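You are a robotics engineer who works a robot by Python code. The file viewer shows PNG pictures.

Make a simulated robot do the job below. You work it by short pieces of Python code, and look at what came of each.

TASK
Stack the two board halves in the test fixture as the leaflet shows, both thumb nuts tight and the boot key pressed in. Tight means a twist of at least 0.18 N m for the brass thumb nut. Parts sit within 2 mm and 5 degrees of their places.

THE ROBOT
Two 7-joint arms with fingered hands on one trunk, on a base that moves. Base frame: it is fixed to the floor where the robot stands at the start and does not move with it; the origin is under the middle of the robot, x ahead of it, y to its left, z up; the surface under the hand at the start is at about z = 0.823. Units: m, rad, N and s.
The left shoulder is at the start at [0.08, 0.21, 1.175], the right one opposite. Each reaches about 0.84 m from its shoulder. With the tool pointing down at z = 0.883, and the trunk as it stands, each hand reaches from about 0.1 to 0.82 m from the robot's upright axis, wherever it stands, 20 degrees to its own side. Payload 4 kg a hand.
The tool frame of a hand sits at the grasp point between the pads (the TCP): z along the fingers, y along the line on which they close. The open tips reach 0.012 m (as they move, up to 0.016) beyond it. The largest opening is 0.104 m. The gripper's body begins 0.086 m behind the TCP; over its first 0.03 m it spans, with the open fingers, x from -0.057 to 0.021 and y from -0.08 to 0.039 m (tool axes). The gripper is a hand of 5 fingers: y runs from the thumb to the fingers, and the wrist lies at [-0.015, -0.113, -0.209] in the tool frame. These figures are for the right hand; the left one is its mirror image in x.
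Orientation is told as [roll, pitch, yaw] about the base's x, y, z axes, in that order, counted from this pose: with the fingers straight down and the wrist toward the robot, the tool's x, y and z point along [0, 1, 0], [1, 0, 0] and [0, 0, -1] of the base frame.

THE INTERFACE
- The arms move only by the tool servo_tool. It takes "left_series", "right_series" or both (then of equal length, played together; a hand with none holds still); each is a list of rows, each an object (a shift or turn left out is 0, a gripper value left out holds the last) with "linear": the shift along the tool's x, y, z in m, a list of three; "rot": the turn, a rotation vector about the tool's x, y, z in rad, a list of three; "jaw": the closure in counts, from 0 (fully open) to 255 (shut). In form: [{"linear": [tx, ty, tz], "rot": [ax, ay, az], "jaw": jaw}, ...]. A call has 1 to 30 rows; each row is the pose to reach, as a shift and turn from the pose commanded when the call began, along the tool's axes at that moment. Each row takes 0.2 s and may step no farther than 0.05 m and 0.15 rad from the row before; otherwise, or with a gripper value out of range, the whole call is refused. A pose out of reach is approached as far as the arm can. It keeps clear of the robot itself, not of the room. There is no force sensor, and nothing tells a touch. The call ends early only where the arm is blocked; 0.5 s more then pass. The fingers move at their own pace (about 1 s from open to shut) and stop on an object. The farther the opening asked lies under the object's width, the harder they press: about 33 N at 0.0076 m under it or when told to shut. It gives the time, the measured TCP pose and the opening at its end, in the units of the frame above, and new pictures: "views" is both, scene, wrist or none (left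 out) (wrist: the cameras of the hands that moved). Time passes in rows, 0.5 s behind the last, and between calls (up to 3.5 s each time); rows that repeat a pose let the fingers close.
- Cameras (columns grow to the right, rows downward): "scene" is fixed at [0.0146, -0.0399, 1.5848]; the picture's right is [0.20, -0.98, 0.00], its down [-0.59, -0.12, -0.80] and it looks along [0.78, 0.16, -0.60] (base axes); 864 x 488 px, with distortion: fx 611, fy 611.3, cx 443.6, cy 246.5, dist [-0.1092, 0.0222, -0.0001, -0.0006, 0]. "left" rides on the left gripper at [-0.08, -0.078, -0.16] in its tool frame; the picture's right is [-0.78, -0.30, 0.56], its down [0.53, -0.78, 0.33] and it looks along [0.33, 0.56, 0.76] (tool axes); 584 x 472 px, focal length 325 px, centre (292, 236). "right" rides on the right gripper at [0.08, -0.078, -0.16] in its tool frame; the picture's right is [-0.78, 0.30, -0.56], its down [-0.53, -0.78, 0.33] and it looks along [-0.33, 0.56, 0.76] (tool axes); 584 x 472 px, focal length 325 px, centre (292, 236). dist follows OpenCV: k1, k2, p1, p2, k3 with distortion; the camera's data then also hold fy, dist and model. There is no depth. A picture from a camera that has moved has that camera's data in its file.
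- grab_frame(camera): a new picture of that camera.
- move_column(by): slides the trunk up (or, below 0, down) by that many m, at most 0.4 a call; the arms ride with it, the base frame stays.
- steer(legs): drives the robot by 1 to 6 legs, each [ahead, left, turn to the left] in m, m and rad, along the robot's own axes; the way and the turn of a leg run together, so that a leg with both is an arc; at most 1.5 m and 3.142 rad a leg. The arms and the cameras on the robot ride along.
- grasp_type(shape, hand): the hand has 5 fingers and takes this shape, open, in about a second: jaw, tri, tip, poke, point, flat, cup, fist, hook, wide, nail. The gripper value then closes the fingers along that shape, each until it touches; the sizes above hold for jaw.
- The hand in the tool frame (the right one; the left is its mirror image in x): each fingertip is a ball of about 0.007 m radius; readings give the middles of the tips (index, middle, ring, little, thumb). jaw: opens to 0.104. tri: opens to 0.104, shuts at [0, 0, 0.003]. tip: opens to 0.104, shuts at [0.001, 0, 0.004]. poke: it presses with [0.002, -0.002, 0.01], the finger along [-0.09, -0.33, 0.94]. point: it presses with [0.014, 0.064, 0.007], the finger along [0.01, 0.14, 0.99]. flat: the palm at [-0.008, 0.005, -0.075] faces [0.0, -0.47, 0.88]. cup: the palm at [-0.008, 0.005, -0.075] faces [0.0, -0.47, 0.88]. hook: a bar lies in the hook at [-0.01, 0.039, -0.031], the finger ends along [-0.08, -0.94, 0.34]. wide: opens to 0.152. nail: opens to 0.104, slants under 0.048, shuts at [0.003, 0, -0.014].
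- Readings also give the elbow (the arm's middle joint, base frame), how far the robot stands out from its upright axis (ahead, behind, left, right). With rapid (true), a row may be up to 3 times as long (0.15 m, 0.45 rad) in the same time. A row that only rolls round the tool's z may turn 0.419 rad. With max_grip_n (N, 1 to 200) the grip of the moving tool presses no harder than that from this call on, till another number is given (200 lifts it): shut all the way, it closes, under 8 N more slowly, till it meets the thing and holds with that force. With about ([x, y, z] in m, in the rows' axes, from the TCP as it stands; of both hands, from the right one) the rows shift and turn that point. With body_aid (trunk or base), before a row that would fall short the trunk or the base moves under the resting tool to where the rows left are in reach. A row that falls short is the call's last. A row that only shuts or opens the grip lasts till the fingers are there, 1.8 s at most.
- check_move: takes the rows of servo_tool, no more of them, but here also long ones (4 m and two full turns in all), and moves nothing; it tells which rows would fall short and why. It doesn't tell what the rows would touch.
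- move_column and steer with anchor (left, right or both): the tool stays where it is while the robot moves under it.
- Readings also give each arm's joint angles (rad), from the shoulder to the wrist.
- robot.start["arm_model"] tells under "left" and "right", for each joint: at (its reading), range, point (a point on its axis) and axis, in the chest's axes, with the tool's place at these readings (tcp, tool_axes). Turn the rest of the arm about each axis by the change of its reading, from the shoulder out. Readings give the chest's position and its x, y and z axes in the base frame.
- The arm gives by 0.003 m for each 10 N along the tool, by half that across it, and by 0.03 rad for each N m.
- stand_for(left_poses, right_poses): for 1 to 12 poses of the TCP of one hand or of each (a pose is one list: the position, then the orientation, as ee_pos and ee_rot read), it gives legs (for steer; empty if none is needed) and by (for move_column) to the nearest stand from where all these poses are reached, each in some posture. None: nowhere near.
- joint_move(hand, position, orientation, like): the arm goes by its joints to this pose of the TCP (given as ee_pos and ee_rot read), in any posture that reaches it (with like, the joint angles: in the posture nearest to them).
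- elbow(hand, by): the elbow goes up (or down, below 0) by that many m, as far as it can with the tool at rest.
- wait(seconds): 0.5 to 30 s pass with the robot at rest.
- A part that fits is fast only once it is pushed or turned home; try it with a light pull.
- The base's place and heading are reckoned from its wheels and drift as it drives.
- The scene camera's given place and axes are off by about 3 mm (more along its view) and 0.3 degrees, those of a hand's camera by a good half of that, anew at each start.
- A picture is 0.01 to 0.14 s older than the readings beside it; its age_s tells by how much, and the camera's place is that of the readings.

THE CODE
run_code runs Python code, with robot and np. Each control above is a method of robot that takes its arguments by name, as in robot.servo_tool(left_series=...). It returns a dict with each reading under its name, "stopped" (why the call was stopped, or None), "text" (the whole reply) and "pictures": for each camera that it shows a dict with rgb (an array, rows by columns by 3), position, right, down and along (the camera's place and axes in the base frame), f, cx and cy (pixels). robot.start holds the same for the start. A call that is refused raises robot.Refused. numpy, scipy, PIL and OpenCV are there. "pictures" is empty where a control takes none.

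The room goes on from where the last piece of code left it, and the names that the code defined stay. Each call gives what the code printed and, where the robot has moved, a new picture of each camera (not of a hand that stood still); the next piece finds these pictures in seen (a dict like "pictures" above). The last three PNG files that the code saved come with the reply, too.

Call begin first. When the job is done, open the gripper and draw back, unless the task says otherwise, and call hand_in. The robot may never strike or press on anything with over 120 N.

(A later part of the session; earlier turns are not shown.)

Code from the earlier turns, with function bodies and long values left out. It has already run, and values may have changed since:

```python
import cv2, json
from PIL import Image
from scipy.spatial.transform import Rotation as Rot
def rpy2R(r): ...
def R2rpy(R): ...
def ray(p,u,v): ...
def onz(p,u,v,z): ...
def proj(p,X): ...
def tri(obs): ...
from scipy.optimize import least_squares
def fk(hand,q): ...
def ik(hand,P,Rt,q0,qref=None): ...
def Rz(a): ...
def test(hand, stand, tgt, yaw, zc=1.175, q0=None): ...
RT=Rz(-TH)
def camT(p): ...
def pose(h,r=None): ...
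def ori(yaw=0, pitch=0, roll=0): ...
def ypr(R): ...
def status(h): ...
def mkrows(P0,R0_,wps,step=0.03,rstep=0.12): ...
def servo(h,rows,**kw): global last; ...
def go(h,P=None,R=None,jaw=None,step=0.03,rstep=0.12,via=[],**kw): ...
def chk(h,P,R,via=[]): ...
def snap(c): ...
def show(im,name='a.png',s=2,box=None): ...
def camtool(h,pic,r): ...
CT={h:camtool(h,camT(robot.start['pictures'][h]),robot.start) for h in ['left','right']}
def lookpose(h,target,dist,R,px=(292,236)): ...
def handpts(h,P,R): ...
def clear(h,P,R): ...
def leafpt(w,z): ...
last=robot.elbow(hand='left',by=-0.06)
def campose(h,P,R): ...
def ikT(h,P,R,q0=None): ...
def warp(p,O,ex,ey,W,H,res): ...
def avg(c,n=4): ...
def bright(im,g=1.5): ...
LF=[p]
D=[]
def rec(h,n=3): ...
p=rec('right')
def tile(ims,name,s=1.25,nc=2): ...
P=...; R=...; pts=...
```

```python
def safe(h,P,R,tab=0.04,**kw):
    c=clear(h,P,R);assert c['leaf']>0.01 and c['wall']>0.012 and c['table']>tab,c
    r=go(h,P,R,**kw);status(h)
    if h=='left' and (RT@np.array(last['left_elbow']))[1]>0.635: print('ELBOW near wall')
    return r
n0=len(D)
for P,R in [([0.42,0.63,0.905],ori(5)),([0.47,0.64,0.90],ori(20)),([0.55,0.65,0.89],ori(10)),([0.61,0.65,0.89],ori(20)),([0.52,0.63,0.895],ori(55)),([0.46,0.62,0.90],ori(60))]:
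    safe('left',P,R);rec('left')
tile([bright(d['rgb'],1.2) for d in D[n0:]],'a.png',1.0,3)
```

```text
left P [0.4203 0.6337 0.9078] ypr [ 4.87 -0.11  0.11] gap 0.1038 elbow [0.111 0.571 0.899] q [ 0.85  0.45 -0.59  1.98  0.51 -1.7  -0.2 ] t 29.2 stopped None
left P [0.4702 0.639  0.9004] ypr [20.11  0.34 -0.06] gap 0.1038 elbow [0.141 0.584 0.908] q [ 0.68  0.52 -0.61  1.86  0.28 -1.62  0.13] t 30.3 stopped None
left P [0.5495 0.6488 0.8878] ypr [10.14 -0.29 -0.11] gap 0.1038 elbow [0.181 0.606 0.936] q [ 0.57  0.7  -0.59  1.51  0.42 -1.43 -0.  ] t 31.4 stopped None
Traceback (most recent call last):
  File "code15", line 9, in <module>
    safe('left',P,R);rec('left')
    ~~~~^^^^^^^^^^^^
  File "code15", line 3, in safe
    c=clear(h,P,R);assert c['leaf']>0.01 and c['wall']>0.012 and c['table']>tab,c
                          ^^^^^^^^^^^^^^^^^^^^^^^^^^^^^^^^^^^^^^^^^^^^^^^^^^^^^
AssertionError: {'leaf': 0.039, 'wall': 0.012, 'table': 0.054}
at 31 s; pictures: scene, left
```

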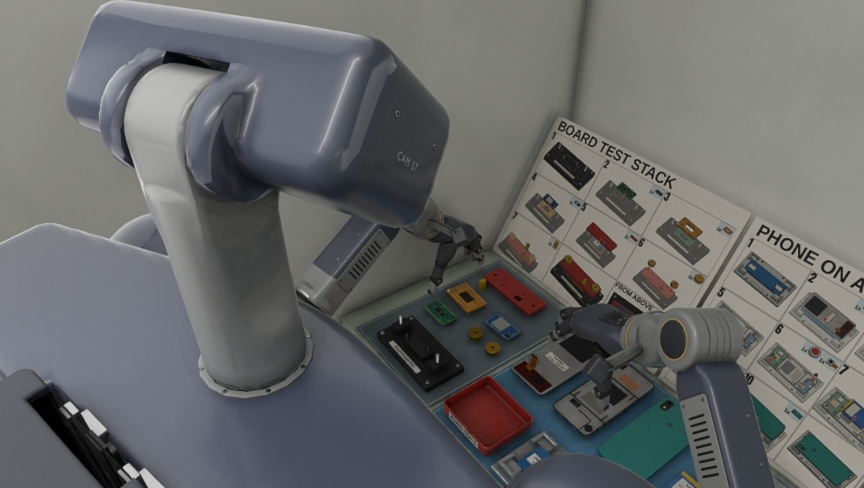

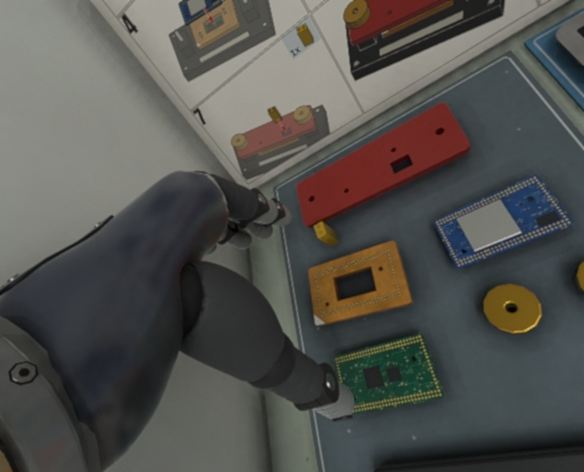

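```python
for P,R in [([0.61,0.63,0.89],ori(15)),([0.52,0.62,0.895],ori(55)),([0.45,0.61,0.90],ori(60)),([0.43,0.62,0.90],ori(25,-20))]:
    safe('left',P,R,tab=0.03);rec('left')
tile([bright(d['rgb'],1.2) for d in D[n0:]],'a.png',0.9,3)
```

```text
left P [0.6076 0.6287 0.8933] ypr [15.01  0.06  0.23] gap 0.1038 elbow [0.224 0.61  0.96 ] q [ 0.41  0.84 -0.61  1.31  0.36 -1.37  0.19] t 32.6 stopped None
left P [0.5214 0.6198 0.8949] ypr [54.89  0.    0.  ] gap 0.1038 elbow [0.201 0.579 0.929] q [ 0.36  0.66 -0.65  1.63 -0.12 -1.77  0.87] t 34.4 stopped None
left P [0.451  0.6086 0.9   ] ypr [60.05  0.17  0.23] gap 0.1038 elbow [0.163 0.556 0.904] q [ 0.42  0.51 -0.67  1.89 -0.24 -1.92  0.87] t 35.5 stopped None
left P [0.4288 0.6222 0.9005] ypr [ 25.15 -20.4    0.11] gap 0.1038 elbow [0.046 0.443 0.878] q [ 0.83 -0.04 -0.63  2.18  0.05 -1.15 -0.07] t 37.2 stopped None
at 37 s; pictures: scene, left, a.png
```

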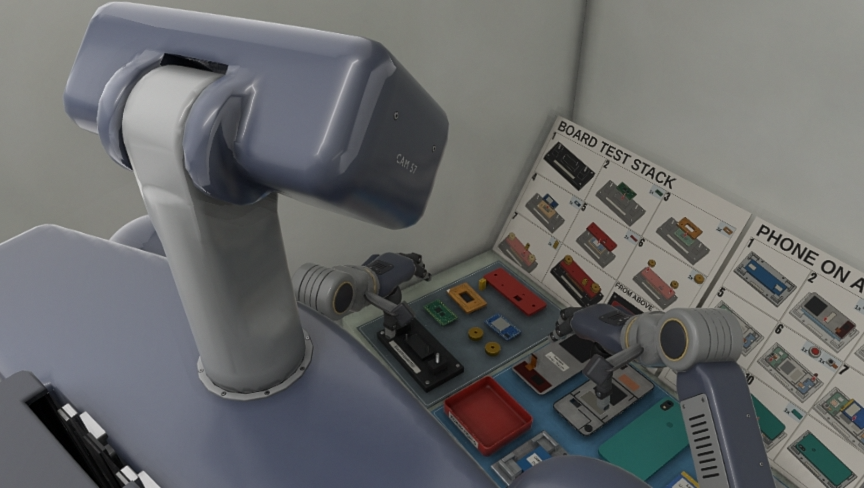

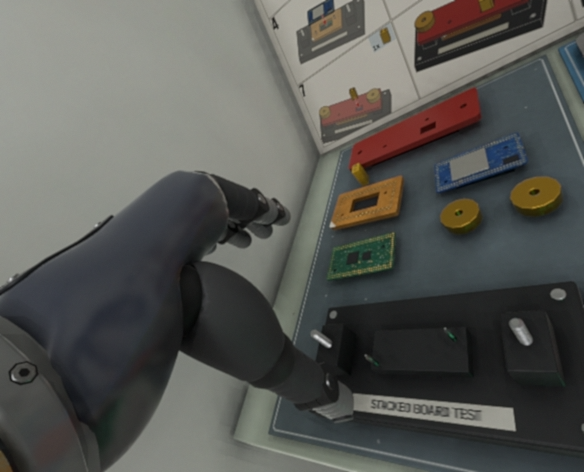

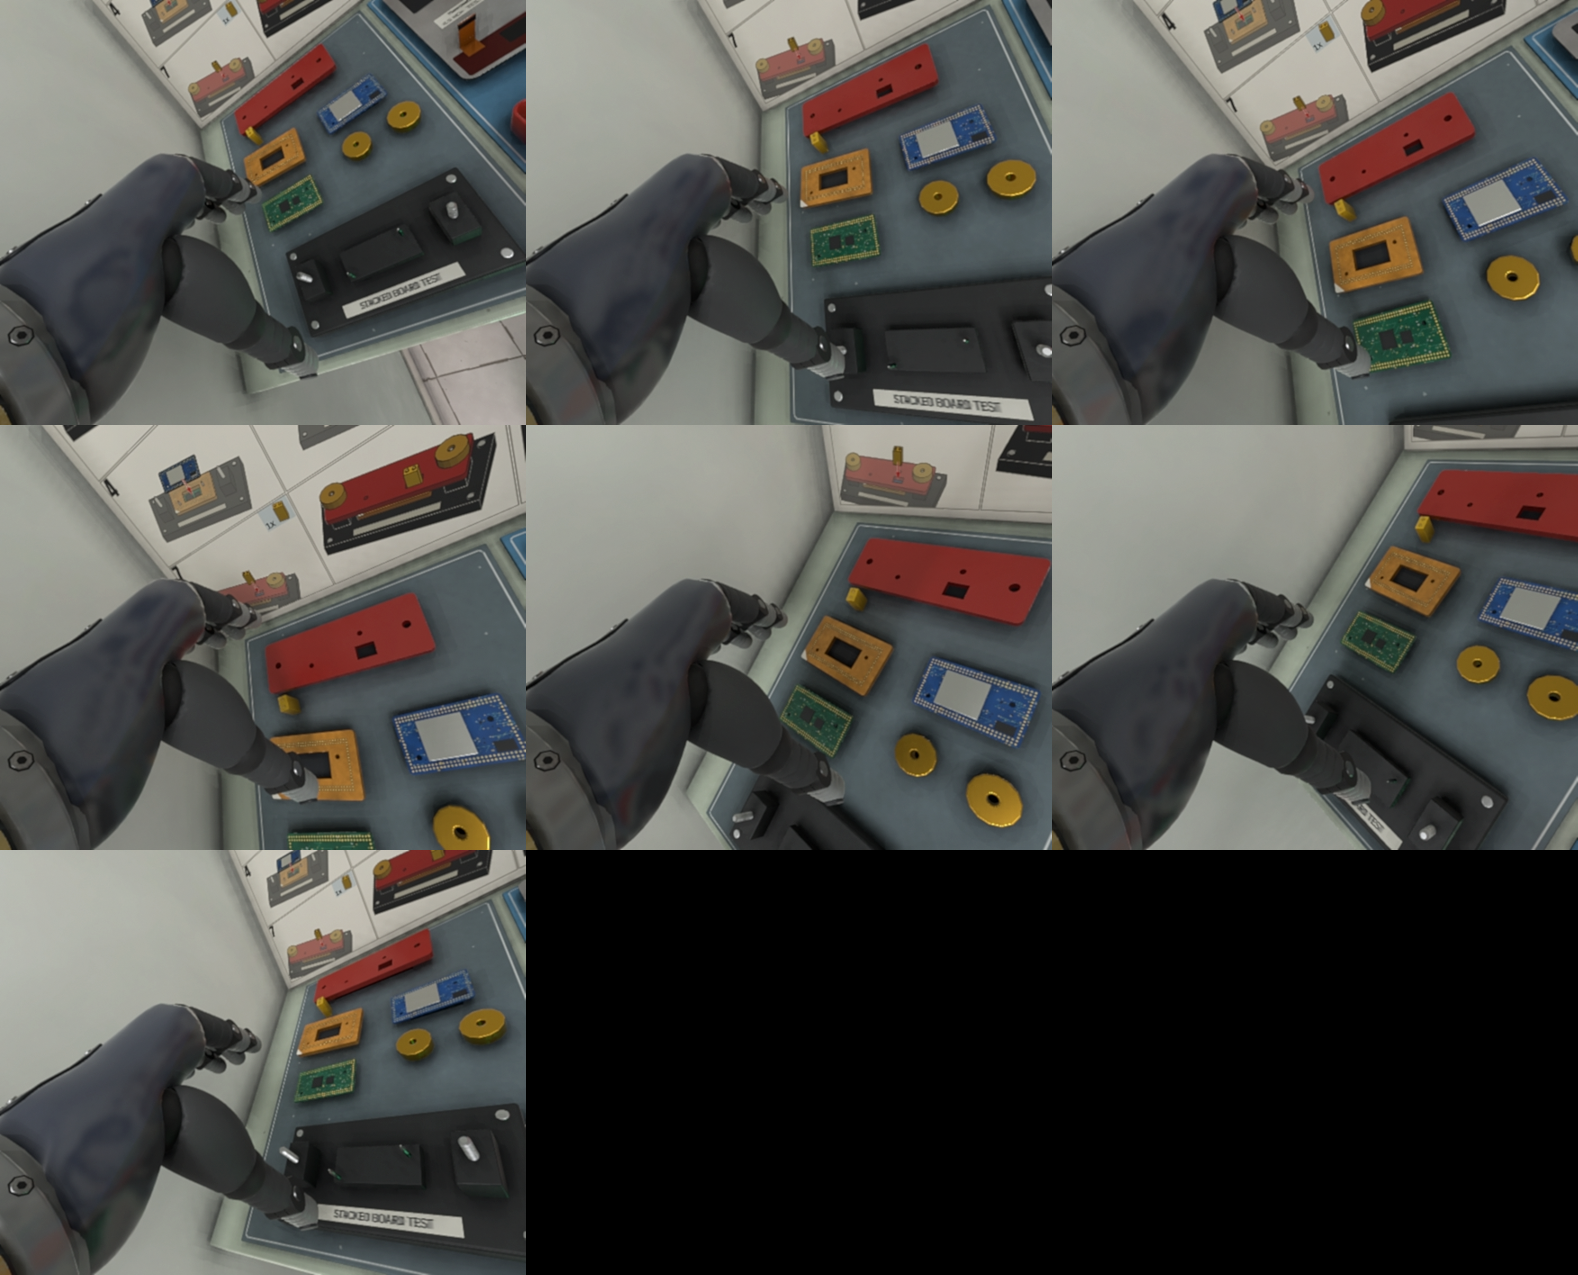

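```python
from PIL import ImageDraw
def ortho(p,u0,u1,w0,w1,z,res=0.00025):
    return warp(p,[u1,w1,z],[0,-1,0],[-1,0,0],int(round((w1-w0)/res))+1,int(round((u1-u0)/res))+1,res)
def grid(im,u0,u1,w0,w1,res,step=0.01,lines=False):
    I=Image.fromarray(im.copy());d=ImageDraw.Draw(I)
    us=np.arange(np.ceil(u0/step),np.floor(u1/step)+1)*step;ws=np.arange(np.ceil(w0/step),np.floor(w1/step)+1)*step
    for u in us: d.text((2,(u1-u)/res-5),'%.3f'%u,fill=(255,255,0))
    for w in ws: d.text(((w1-w)/res-12,2),'%.0f'%(w*1000),fill=(255,255,0))
    for u in us:
        for w in ws:
            x,y=(w1-w)/res,(u1-u)/res;d.line([x-2,y,x+2,y],fill=(0,255,255));d.line([x,y-2,x,y+2],fill=(0,255,255))
    return np.array(I)
def sho(p,u0,u1,w0,w1,z,res=0.00025,g=1.4,step=0.01): return grid(bright(ortho(p,u0,u1,w0,w1,z,res),g),u0,u1,w0,w1,res,step)
Image.fromarray(sho(D[1],0.48,0.71,0.47,0.70,0.830,0.0002)).save('a.png')
Image.fromarray(sho(D[5],0.36,0.56,0.47,0.70,0.836,0.0002)).save('b.png')
```

```text
at 37 s; pictures: a.png, b.png
```

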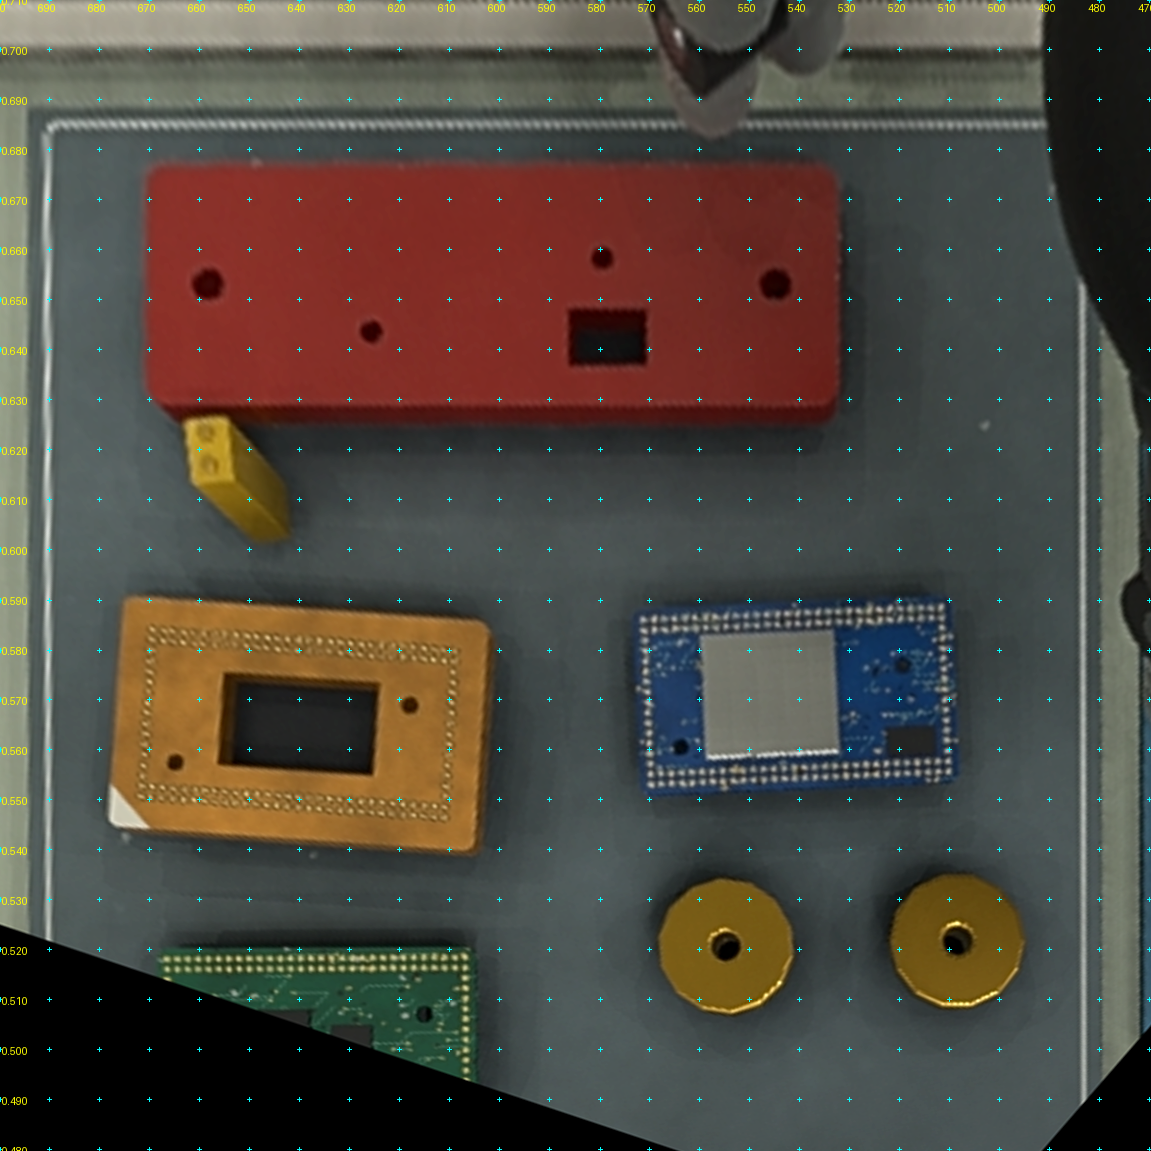

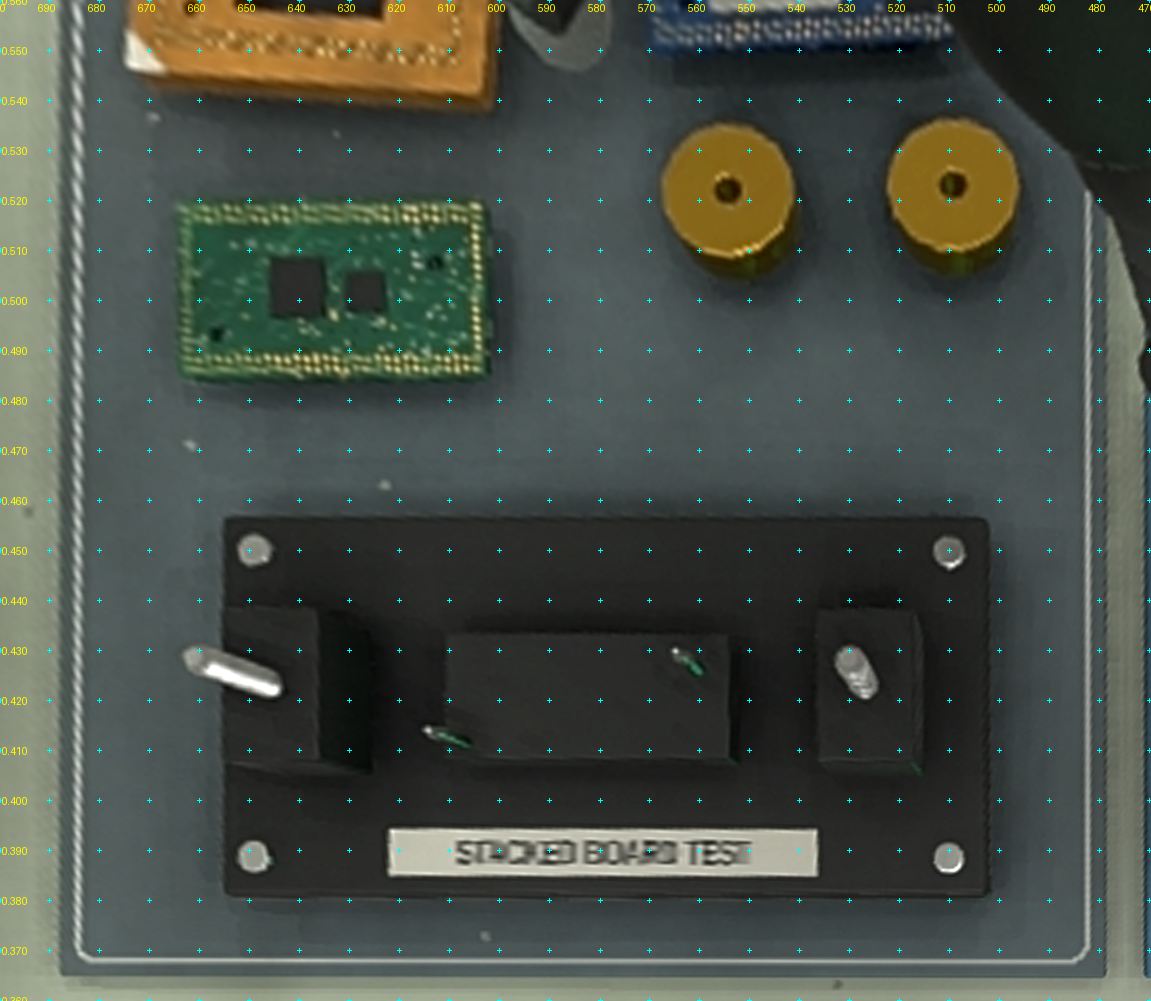

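```python
for i,d in enumerate(D):
    c=d['R'].T@(d['position']-d['P']);A=d['R'].T@np.stack([d['right'],d['down'],d['along']],1)
    print(i,d['hand'],c*1000,np.degrees(Rot.from_matrix(CT[d['hand']][1].T@A).as_rotvec()))
HM={}
polyR=np.array([(288,205),(330,185),(365,168),(420,168),(480,212),(584,285),(584,472),(455,472),(400,365),(290,415),(235,428),(225,400),(250,360),(290,335),(310,295),(360,262),(335,256),(295,235)])
m=np.zeros((472,584),np.uint8);cv2.fillPoly(m,[polyR],1);m=cv2.dilate(m,np.ones((7,7)));HM['right']=m;HM['left']=m[:,::-1].copy()
def opatch(p,X,h,res=0.0002,gray=True):
    n=int(round(h/res));a=np.arange(-n,n+1)*res
    gx,gy=np.meshgrid(a,a);Q=np.stack([X[0]-gy.ravel(),X[1]-gx.ravel(),np.full(gx.size,X[2])],1)
    uv=proj(p,Q).astype(np.float32).reshape(2*n+1,2*n+1,2)
    ok=uv[...,0].min()>1 and uv[...,1].min()>1 and uv[...,0].max()<p['rgb'].shape[1]-2 and uv[...,1].max()<p['rgb'].shape[0]-2
    im=cv2.remap(p['rgb'].astype(np.float32),uv[...,0],uv[...,1],cv2.INTER_CUBIC,borderMode=cv2.BORDER_REPLICATE)
    return im,uv,ok
def prep(im,s=2.0): return cv2.GaussianBlur(im,(0,0),s)
def match(T,p,X,h,srch=0.004,res=0.0002,mask=True):
    _,uv,ok=opatch(p,X,h,res)
    if not ok: return None
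    if mask and HM[p['hand']][uv[...,1].astype(int),uv[...,0].astype(int)].any(): return None
    I,_,_=opatch(p,X,h+srch,res)
    r=cv2.matchTemplate(prep(I),T,cv2.TM_CCOEFF_NORMED);y,x=np.unravel_index(r.argmax(),r.shape)
    if min(x,y)==0 or max(x,y)==r.shape[0]-1: return None
    dx=0.5*(r[y,x-1]-r[y,x+1])/(r[y,x-1]-2*r[y,x]+r[y,x+1]);dy=0.5*(r[y-1,x]-r[y+1,x])/(r[y-1,x]-2*r[y,x]+r[y+1,x])
    n=(r.shape[0]-1)/2;Xm=np.array([X[0]-(y+dy-n)*res,X[1]-(x+dx-n)*res,X[2]])
    return proj(p,Xm)[0],r[y,x]
def templ(p,X,h,res=0.0002):
    I,_,_=opatch(p,X,h+10*res,res);return prep(I)[10:-10,10:-10].copy()
def A1(x,y): return [0.71-y*0.0002,0.70-x*0.0002,0.830]
def A5(x,y): return [0.56-y*0.0002,0.70-x*0.0002,0.836]
F0={'rH1':(1,A1(208,284),.830,.005),'rH2':(1,A1(775,284),.830,.005),'rh1':(1,A1(371,331),.83,.004),'rh2':(1,A1(602,258),.83,.004),
'oh1':(1,A1(175,762),.83,.004),'oh2':(1,A1(410,705),.83,.004),'ow':(1,A1(122,815),.83,.004),
'bh1':(1,A1(681,747),.828,.004),'bchip':(1,A1(910,741),.829,.006),'bsh':(1,A1(832,633),.829,.004),
'nA':(1,A1(726,946),.834,.016),'nB':(1,A1(957,941),.834,.016),'mBL':(1,A1(52,128),.824,.004),'sp1':(1,A1(984,425),.824,.003),
'sBL':(5,A5(254,550),.836,.0045),'sBR':(5,A5(949,551),.836,.0045),'sFL':(5,A5(254,856),.836,.0045),'sFR':(5,A5(949,858),.836,.0045),
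'lL':(5,A5(400,852),.836,.007),'lR':(5,A5(806,852),.836,.007),'lM':(5,A5(600,852),.836,.007),'mFL':(5,A5(82,957),.824,.004),'mFR':(5,A5(1082,957),.824,.004),
'sp2':(5,A5(385,484),.824,.003),'sp3':(5,A5(190,445),.824,.003),'gc1':(5,A5(297,288),.828,.008),'gc2':(5,A5(366,291),.828,.006),'gh2':(5,A5(435,262),.828,.004),'gh1':(5,A5(216,334),.828,.004)}
FT={}
for k,(i,X,z,h) in F0.items():
    uv=proj(D[i],X)[0];FT[k]=dict(ref=i,uv=uv,h=h,X=onz(D[i],uv[0],uv[1],z))
def adj(p,mnt,dl):
    A=np.stack([p['right'],p['down'],p['along']],1)
    pos=p['position']+A@mnt[:3]+dl[:3];A=Rot.from_rotvec(dl[3:]).as_matrix()@A@Rot.from_rotvec(mnt[3:]).as_matrix()
    q=dict(p);q['position']=pos;q['right'],q['down'],q['along']=A.T;return q
MNT={'left':np.zeros(6),'right':np.zeros(6)};DL=np.zeros((len(D),6))
def runBA(srch,sp=0.0003,sr=0.001,thr=0.85):
    global DL,OBS
    C=[adj(d,MNT[d['hand']],DL[i]) for i,d in enumerate(D)];keys=list(FT);OBS=[]
    for j,k in enumerate(keys):
        f=FT[k];Xr=onz(C[f['ref']],*f['uv'],f['X'][2]);T=templ(C[f['ref']],Xr,f['h']);f['T']=T
        for i,c in enumerate(C):
            m=match(T,c,Xr,f['h'],srch)
            if m and m[1]>thr: OBS.append((i,j,m[0][0],m[0][1]))
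    O=np.array(OBS);nf=len(keys);X0=np.array([FT[k]['X'] for k in keys])
    def fun(x):
        X=x[:3*nf].reshape(-1,3);m=x[3*nf:3*nf+12].reshape(2,6);dl=x[3*nf+12:].reshape(-1,6);r=[]
        for i,d in enumerate(D):
            o=O[O[:,0]==i]
            if len(o): 
                e=(proj(adj(d,m[int(d['hand']=='right')],dl[i]),X[o[:,1].astype(int)])-o[:,2:]).ravel()/0.25
                r.append(e/(1+e*e/9)**.25)
        return np.concatenate(r+[(m/([.002]*3+[.003]*3)).ravel(),(dl/([sp]*3+[sr]*3)).ravel(),((X-X0)/0.02).ravel()])
    r=least_squares(fun,np.r_[X0.ravel(),MNT['left'],MNT['right'],DL.ravel()],x_scale=0.001,max_nfev=15)
    x=r.x
    for j,k in enumerate(keys): FT[k]['X']=x[3*j:3*j+3];FT[k]['n']=int((O[:,1]==j).sum())
    MNT['left']=x[3*nf:3*nf+6];MNT['right']=x[3*nf+6:3*nf+12];DL=x[3*nf+12:].reshape(-1,6)
    print('obs',len(O),'rms px',np.sqrt(np.mean(r.fun[:2*len(O)]**2))*.25)
runBA(0.006);runBA(0.003);runBA(0.002)
for k,f in FT.items(): print(k,f['X'],f['n'])
print(MNT);print(DL*1000)
```

```text
0 right [  80.885   -78.4061 -160.2503] [ 0.1343 -0.11   -0.0325]
1 right [  81.557   -78.1835 -159.9478] [-0.0629  0.0458  0.1884]
2 right [  79.1298  -78.5201 -160.9011] [ 0.0726 -0.0772 -0.0478]
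3 right [  78.8739  -76.6842 -160.608 ] [ 0.0565 -0.113  -0.0975]
4 right [  80.1266  -77.322  -158.8153] [ 0.0528  0.0383 -0.11  ]
5 right [  80.7008  -77.4934 -160.2453] [0.039  0.0657 0.0257]
6 right [  80.4055  -77.0653 -159.0451] [ 0.0416  0.0133 -0.0436]
7 right [  80.6668  -79.5671 -159.0731] [ 0.1294 -0.028   0.0249]
8 right [  81.7889  -77.4614 -160.1809] [-0.0018  0.1187  0.0589]
9 left [ -80.5415  -77.5366 -159.6168] [-0.0103  0.0465 -0.0363]
10 left [ -80.0492  -77.4806 -160.158 ] [-0.0334  0.0163 -0.088 ]
11 left [ -78.8695  -76.6242 -160.6277] [-0.0224 -0.1129  0.0141]
12 left [ -79.7063  -76.3382 -160.5439] [ 0.0222 -0.0222  0.1049]
13 left [ -81.1078  -77.2706 -160.6   ] [ 0.086  -0.0132 -0.1293]
14 left [ -78.6269  -77.22   -159.8848] [ 0.0292 -0.0656 -0.1626]
15 left [ -79.1964  -76.0197 -159.0142] [-0.0109  0.1869  0.0043]
obs 236 rms px 0.08535461554113513
obs 261 rms px 0.08582480486884395
obs 261 rms px 0.08568567481015171
rH1 [0.6463 0.6512 0.8385] 11
rH2 [0.6466 0.5434 0.8384] 9
rh1 [0.6374 0.6202 0.8386] 11
rh2 [0.6514 0.5763 0.8386] 9
oh1 [0.5558 0.6581 0.8374] 10
oh2 [0.5667 0.6132 0.8375] 10
ow [0.5456 0.6682 0.8374] 12
bh1 [0.56   0.562  0.8338] 11
bchip [0.5612 0.5174 0.8338] 9
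bsh [0.5821 0.5325 0.8342] 10
nA [0.5209 0.553  0.836 ] 8
nB [0.5218 0.5085 0.8364] 2
mBL [0.6899 0.692  0.823 ] 6
sp1 [0.6292 0.5015 0.8237] 7
sBL [0.4486 0.6448 0.8382] 11
sBR [0.4491 0.5091 0.838 ] 10
sFL [0.3889 0.6446 0.8382] 8
sFR [0.3889 0.5091 0.8379] 5
lL [0.3899 0.6168 0.8372] 8
lR [0.39   0.5371 0.8371] 8
lM [0.3899 0.5776 0.8371] 9
mFL [0.3691 0.6914 0.8228] 4
mFR [0.3694 0.4822 0.823 ] 4
sp2 [0.4681 0.628  0.8233] 12
sp3 [0.476  0.6686 0.8233] 11
gc1 [0.5028 0.6396 0.8337] 13
gc2 [0.5024 0.626  0.8335] 13
gh2 [0.5082 0.6122 0.8335] 12
gh1 [0.4935 0.6556 0.8339] 8
{'left': array([ 0.    ,  0.0021,  0.0022, -0.0005,  0.0025,  0.0016]), 'right': array([-0.0005,  0.0003,  0.002 , -0.0025,  0.0026, -0.0016])}
[[ 0.0868  0.0019  0.011   0.316  -0.3061 -0.7189]
 [ 0.0048 -0.1843  0.0086 -0.3628 -0.0748  0.8517]
 [ 0.2611  0.2897  0.1216  0.8745 -0.8319 -0.9141]
 [-0.0864 -0.471  -0.2319 -1.0168  0.638  -0.128 ]
 [-0.3582  0.0997  0.6026  1.204   0.2545 -0.8875]
 [-0.3096 -0.3117 -0.388  -1.1166  0.9914  2.1496]
 [ 0.17    0.3928 -0.0066  0.1328 -0.136  -0.0524]
 [-0.2892  0.116   0.5525  1.1744  0.2217  0.615 ]
 [ 0.4601 -0.1965 -0.3894 -1.6734 -1.1726 -1.3725]
 [ 0.3062  0.2389  0.3755  0.6773 -0.6656  0.4974]
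 [ 0.1571  0.0689 -0.2053  0.8637 -0.1713 -0.5395]
 [-0.0218 -0.0593 -0.1381 -0.0001  0.1621  0.6762]
 [-0.2494  0.0507  0.0575 -0.0233  0.5278  0.6372]
 [-0.3001  0.5217 -0.4253  0.1227  1.0367  0.0783]
 [ 0.8783 -0.4409 -0.2118 -1.6309 -1.6048 -1.3454]
 [-0.7095 -0.1166  0.267  -0.0647 -0.4299 -0.3036]]
at 37 s; pictures: none, as the robot has not moved
```

```python
# mean nominal mounts
for h in ['left','right']:
    ds=[d for d in D if d['hand']==h]
    c=np.mean([d['R'].T@(d['position']-d['P']) for d in ds],0)
    A=Rot.from_matrix([d['R'].T@np.stack([d['right'],d['down'],d['along']],1) for d in ds]).mean().as_matrix()
    print(h,c,A);CT[h]=(c,A)
cm=(CT['right'][0]+CT['left'][0]*[-1,1,1])/2;print(cm)
CT['right']=(cm,CT['right'][1]);CT['left']=(cm*[-1,1,1],CT['left'][1])
def fuse(p):
    c,Rc=CT[p['hand']];A=np.stack([p['right'],p['down'],p['along']],1)
    p['raw']=(p['position'].copy(),A)
    A=Rot.from_matrix([A,p['R']@Rc]).mean().as_matrix()
    p['position']=(p['position']+p['P']+p['R']@c)/2;p['right'],p['down'],p['along']=A.T
for d in D: fuse(d)
runBA(0.002,0.0004,0.001);runBA(0.002,0.0004,0.001)
for k,f in FT.items(): print(k,f['X']*1000,f['n'])
print(MNT);print(DL.std(0)*1000)
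C=[adj(d,MNT[d['hand']],DL[i]) for i,d in enumerate(D)]
def crop(p,X,r=20,s=8,marks=[],g=1.6,gamma=1.0):
    u,v=proj(p,X)[0];u0,v0=int(round(u))-r,int(round(v))-r
    M=np.array([[1/s,0,u0-0.5+0.5/s],[0,1/s,v0-0.5+0.5/s]])
    im=cv2.warpAffine(p['rgb'],M,((2*r+1)*s,(2*r+1)*s),flags=cv2.INTER_CUBIC|cv2.WARP_INVERSE_MAP)
    im=np.clip(255*(im/255.*g)**gamma,0,255).astype(np.uint8)
    for m in marks:
        uv=(proj(p,m)-[u0,v0]+0.5)*s-0.5
        if len(uv)==1: cv2.drawMarker(im,tuple(int(round(a)) for a in uv[0]),(255,0,255),cv2.MARKER_CROSS,7,1)
        else: cv2.polylines(im,[(uv*16).astype(np.int32)],False,(255,0,255),1,cv2.LINE_AA,4)
    cv2.putText(im,'%d,%d'%(u0,v0),(2,12),0,0.4,(255,255,0),1)
    return im
tile([crop(C[i],[0.419,0.577,0.852],85,4,gamma=0.7) for i in (3,5,7,15)],'a.png',1,2)
tile([crop(C[i],X,60,5,gamma=0.7) for i,X in [(7,[0.50,0.63,0.83]),(7,[0.52,0.55,0.83]),(15,[0.58,0.635,0.83]),(15,[0.54,0.55,0.83])]],'b.png',1,2)
```

```text
left [-0.0797 -0.0769 -0.1601] [[-0.776   0.5352  0.3339]
 [-0.2961 -0.7764  0.5563]
 [ 0.557   0.3328  0.7609]]
right [ 0.0805 -0.0779 -0.1599] [[-0.776  -0.5351 -0.3339]
 [ 0.2963 -0.7766  0.5559]
 [-0.5568  0.3324  0.7612]]
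[ 0.0801 -0.0774 -0.16  ]
obs 254 rms px 0.07874727096920575
obs 261 rms px 0.0795836112175805
rH1 [646.102  650.6646 838.3526] 11
rH2 [646.3715 542.9981 838.4293] 9
rh1 [637.2272 619.7188 838.4588] 11
rh2 [651.1922 575.9188 838.4874] 9
oh1 [555.6048 657.5682 837.3385] 10
oh2 [566.5309 612.677  837.4697] 10
ow [545.4576 667.6603 837.3335] 12
bh1 [559.8504 561.5763 833.7421] 11
bchip [561.0554 517.0038 833.7635] 9
bsh [581.9141 532.0397 834.1243] 10
nA [520.7991 552.5104 835.9622] 8
nB [521.7852 508.07   836.2387] 2
mBL [689.6934 691.5819 822.6668] 6
sp1 [629.0476 501.0938 823.6282] 7
sBL [448.5684 644.3563 838.0815] 11
sBR [449.0615 508.6122 838.0419] 10
sFL [388.7993 644.2145 838.0434] 8
sFR [388.773  508.5513 837.9177] 5
lL [389.7673 616.4172 837.1376] 8
lR [389.9549 536.6133 837.0846] 8
lM [389.8416 577.1167 837.0583] 9
mFL [368.8932 691.1184 822.6057] 4
mFR [369.3143 481.6764 822.9504] 4
sp2 [468.0401 627.5528 823.2018] 12
sp3 [475.8794 668.2055 823.1664] 11
gc1 [502.7451 639.1731 833.5603] 13
gc2 [502.2811 625.508  833.3822] 13
gh2 [508.113  611.7409 833.4448] 12
gh1 [493.3941 655.207  833.7297] 8
{'left': array([-0.0001,  0.0019,  0.0022, -0.0014,  0.0035,  0.0016]), 'right': array([-0.0005,  0.0007,  0.0017, -0.0028,  0.0017, -0.0017])}
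[0.3134 0.288  0.2447 0.4589 0.381  0.738 ]
at 37 s; pictures: a.png, b.png
```

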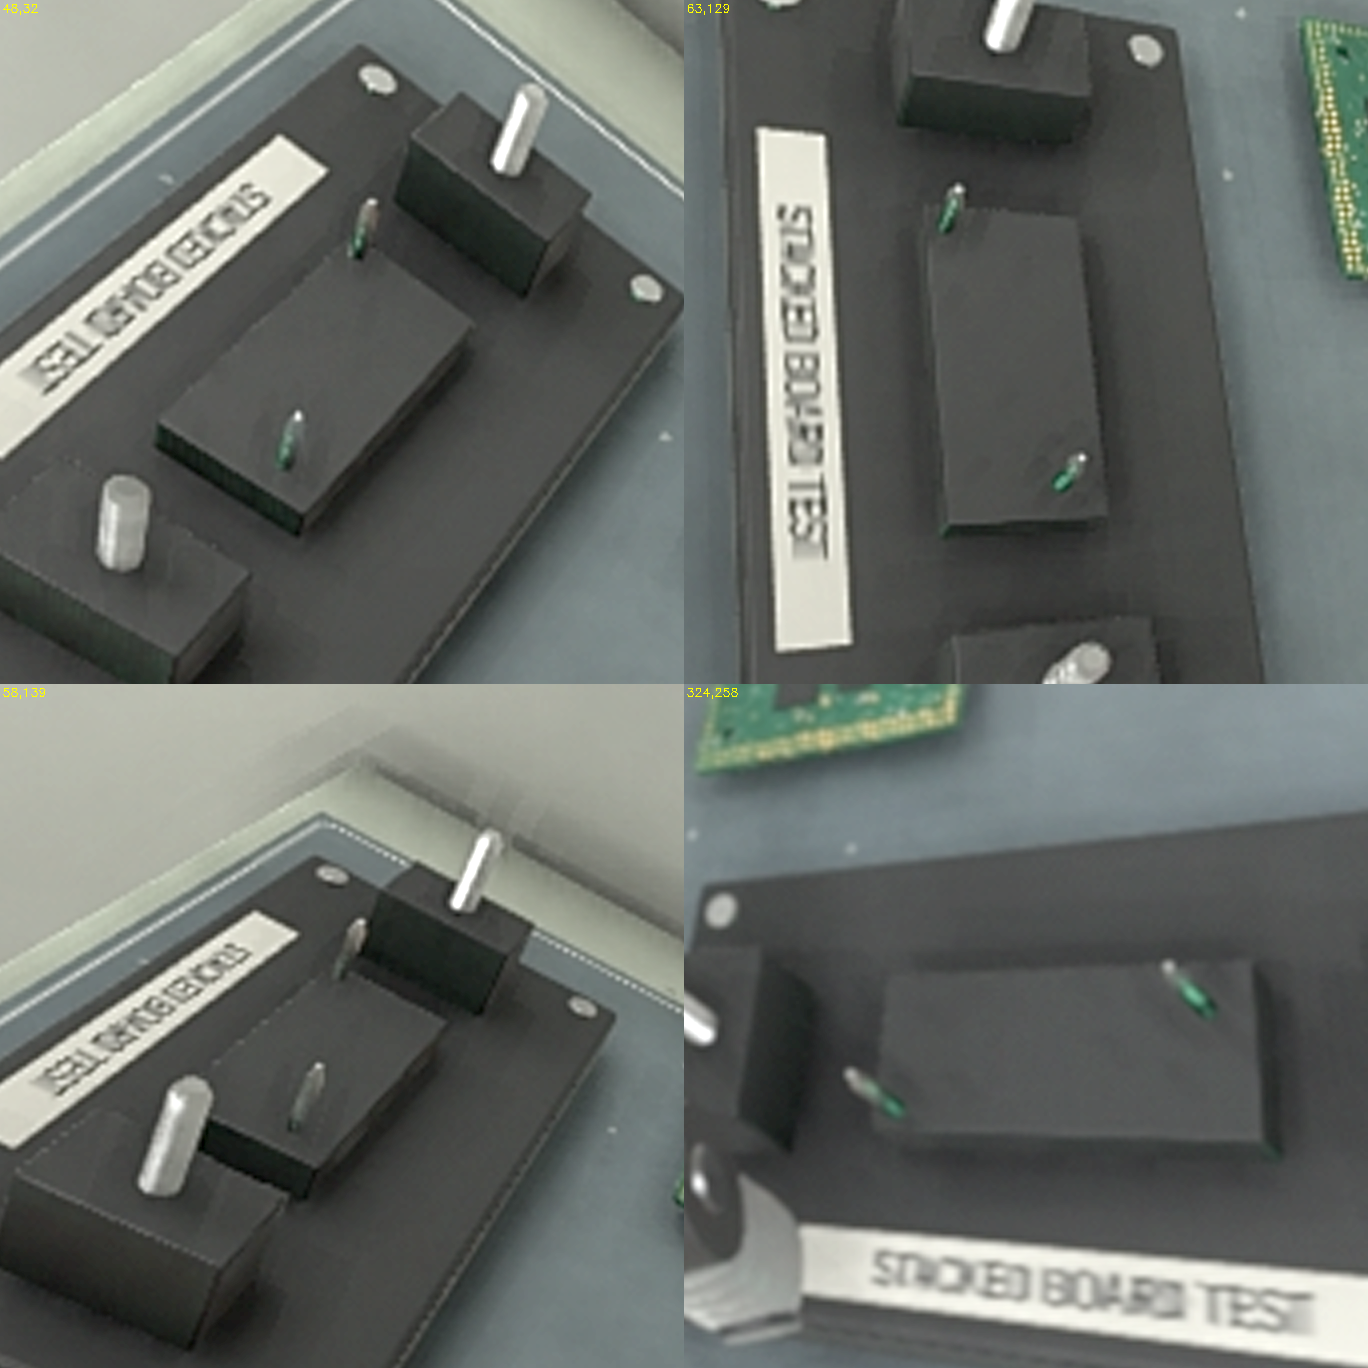

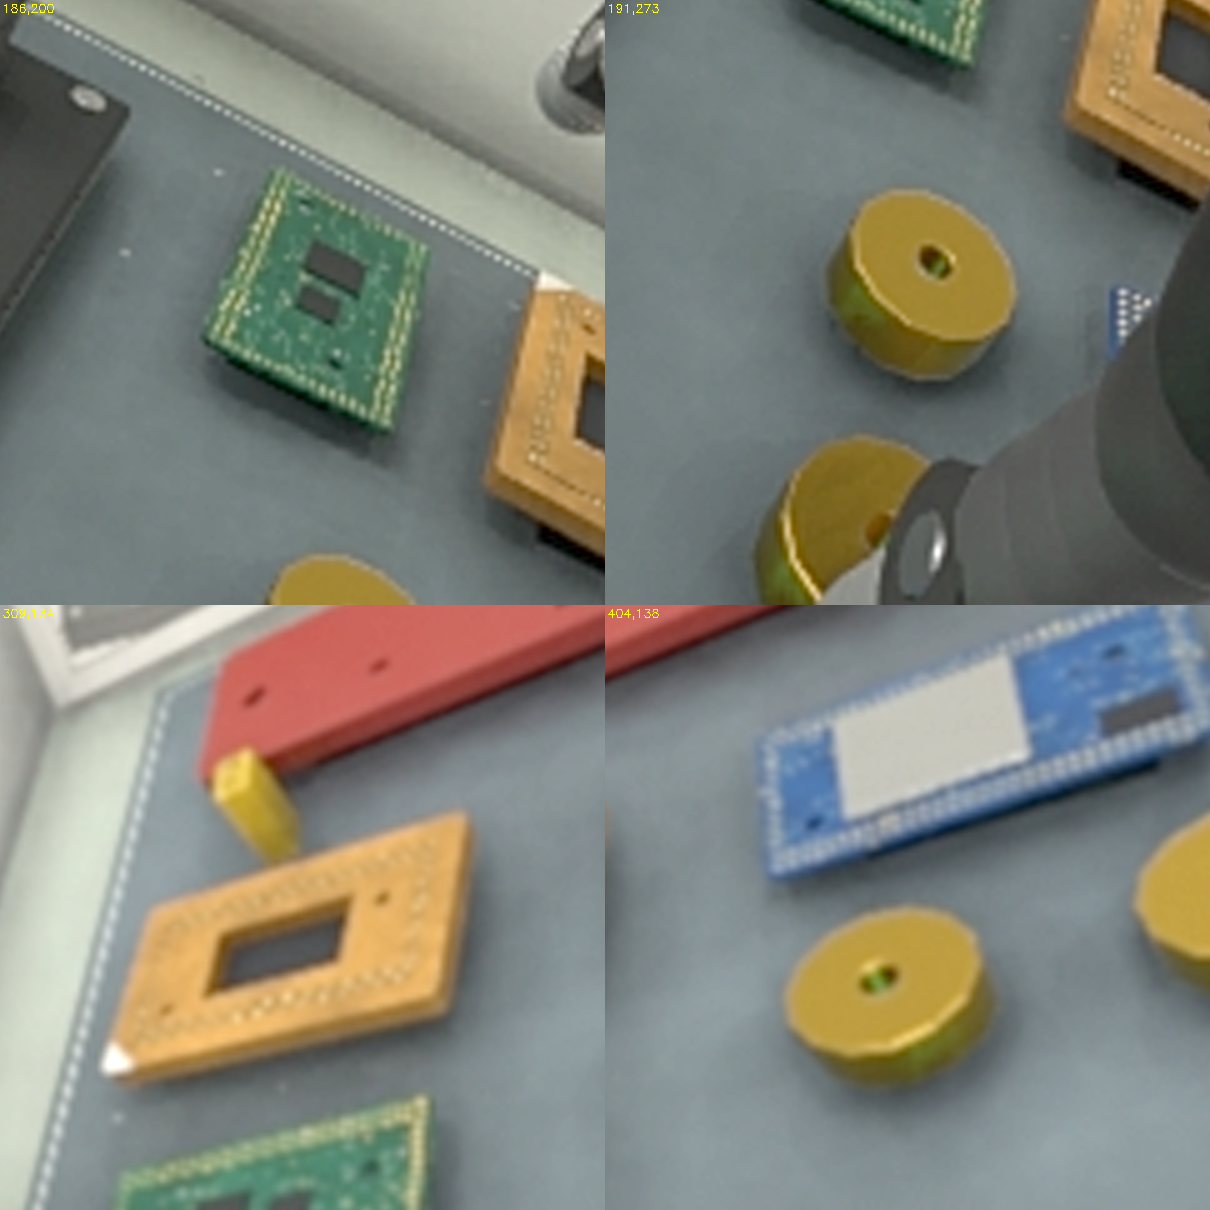

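```python
org={3:(48,32,0,0),5:(63,129,684,0),7:(58,139,0,684),15:(324,258,684,684)}
def px(i,x,y,s=4):
    a=org[i];return (C[i],a[0]+(x-a[2]+.5)/s-.5,a[1]+(y-a[3]+.5)/s-.5)
M={'dLt':[(3,372,202),(5,959,187),(7,361,922),(15,850,1073)],'dLb':[(3,357,254),(5,945,229),(7,341,974),(15,900,1110)],
'dRt':[(3,298,413),(5,1082,456),(7,319,1066),(15,1168,966)],'dRb':[(3,285,464),(5,1061,484),(7,298,1124),(15,1210,1011)],
'sLt':[(3,531,94),(7,491,838)],'sLb':[(3,507,167),(7,463,904)],'sRt':[(3,127,491),(5,1092,660),(7,192,1090)],'sRb':[(3,120,557),(7,158,1183)],
'pFR':[(3,158,424),(5,946,524),(15,1264,1140)],'pBR':[(3,302,514),(5,1105,516),(7,312,1170),(15,1252,960)],'pBL':[(3,471,324),(5,1079,216),(7,445,1020)]}
G={}
for k,v in M.items():
    X,e=tri([px(*a) for a in v]);G[k]=X;print(k,X*1000,e)
def circ(X,r,n=40):
    a=np.linspace(0,2*np.pi,n);return np.array(X)+np.stack([np.cos(a),np.sin(a),0*a],1)*r
for k in ['sLt','sRt']: pass
tile([crop(C[i],G[k],14,10,marks=[G[k]]) for k in ['sLt','sRt'] for i in (3,4,5,9,15)]+[crop(C[i],G[k],14,10,marks=[G[k]],gamma=.7) for k in ['dLt','dRt'] for i in (3,4,5,9,10)],'a.png',1,5)
tile([sho(C[2],0.48,0.525,0.598,0.672,0.8336,0.0001,step=.005),sho(C[1],0.538,0.592,0.595,0.677,0.8374,0.0001,step=.005),sho(C[1],0.545,0.595,0.50,0.577,0.8337,0.0001,step=.005),sho(C[1],0.595,0.625,0.63,0.665,0.847,0.00006,step=.005)],'b.png',1,2)
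```

```text
dLt [409.7771 599.7381 858.1989] [array([0.19, 0.01]), array([0.06, 0.2 ]), array([ 0.03, -0.09]), array([0.  , 0.23])]
dLb [409.7635 598.9256 845.8734] [array([-0.38, -0.08]), array([ 0.16, -0.2 ]), array([-0.69,  0.36]), array([-0.68, -0.89])]
dRt [423.682  555.6709 858.6441] [array([0.02, 0.4 ]), array([-0.07,  0.19]), array([ 0.14, -0.29]), array([-0.28,  0.12])]
dRb [423.7588 555.3188 845.7792] [array([-0.23, -0.39]), array([0.23, 0.01]), array([-0.87,  0.57]), array([-0.87, -0.83])]
sLt [418.5276 630.2855 871.1849] [array([0.24, 0.21]), array([-0.21, -0.14])]
sLb [419.2782 628.9708 855.3664] [array([-0.17, -0.14]), array([0.15, 0.09])]
sRt [418.8458 522.64   871.3612] [array([ 0.09, -0.12]), array([-0.03,  0.1 ]), array([-0.  ,  0.06])]
sRb [419.0542 522.0912 854.9858] [array([-0.28, -0.15]), array([0.27, 0.13])]
pFR [407.2678 549.9435 843.9001] [array([ 0.03, -0.12]), array([0.43, 0.31]), array([-0.27,  0.43])]
pBR [430.3137 549.8057 844.5268] [array([-0.02,  0.12]), array([0.22, 0.4 ]), array([ 0.62, -0.31]), array([-0.  ,  0.77])]
pBL [430.2822 602.5418 845.62  ] [array([ 0.56, -0.67]), array([-0.72,  0.94]), array([0.48, 0.18])]
at 37 s; pictures: a.png, b.png
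```

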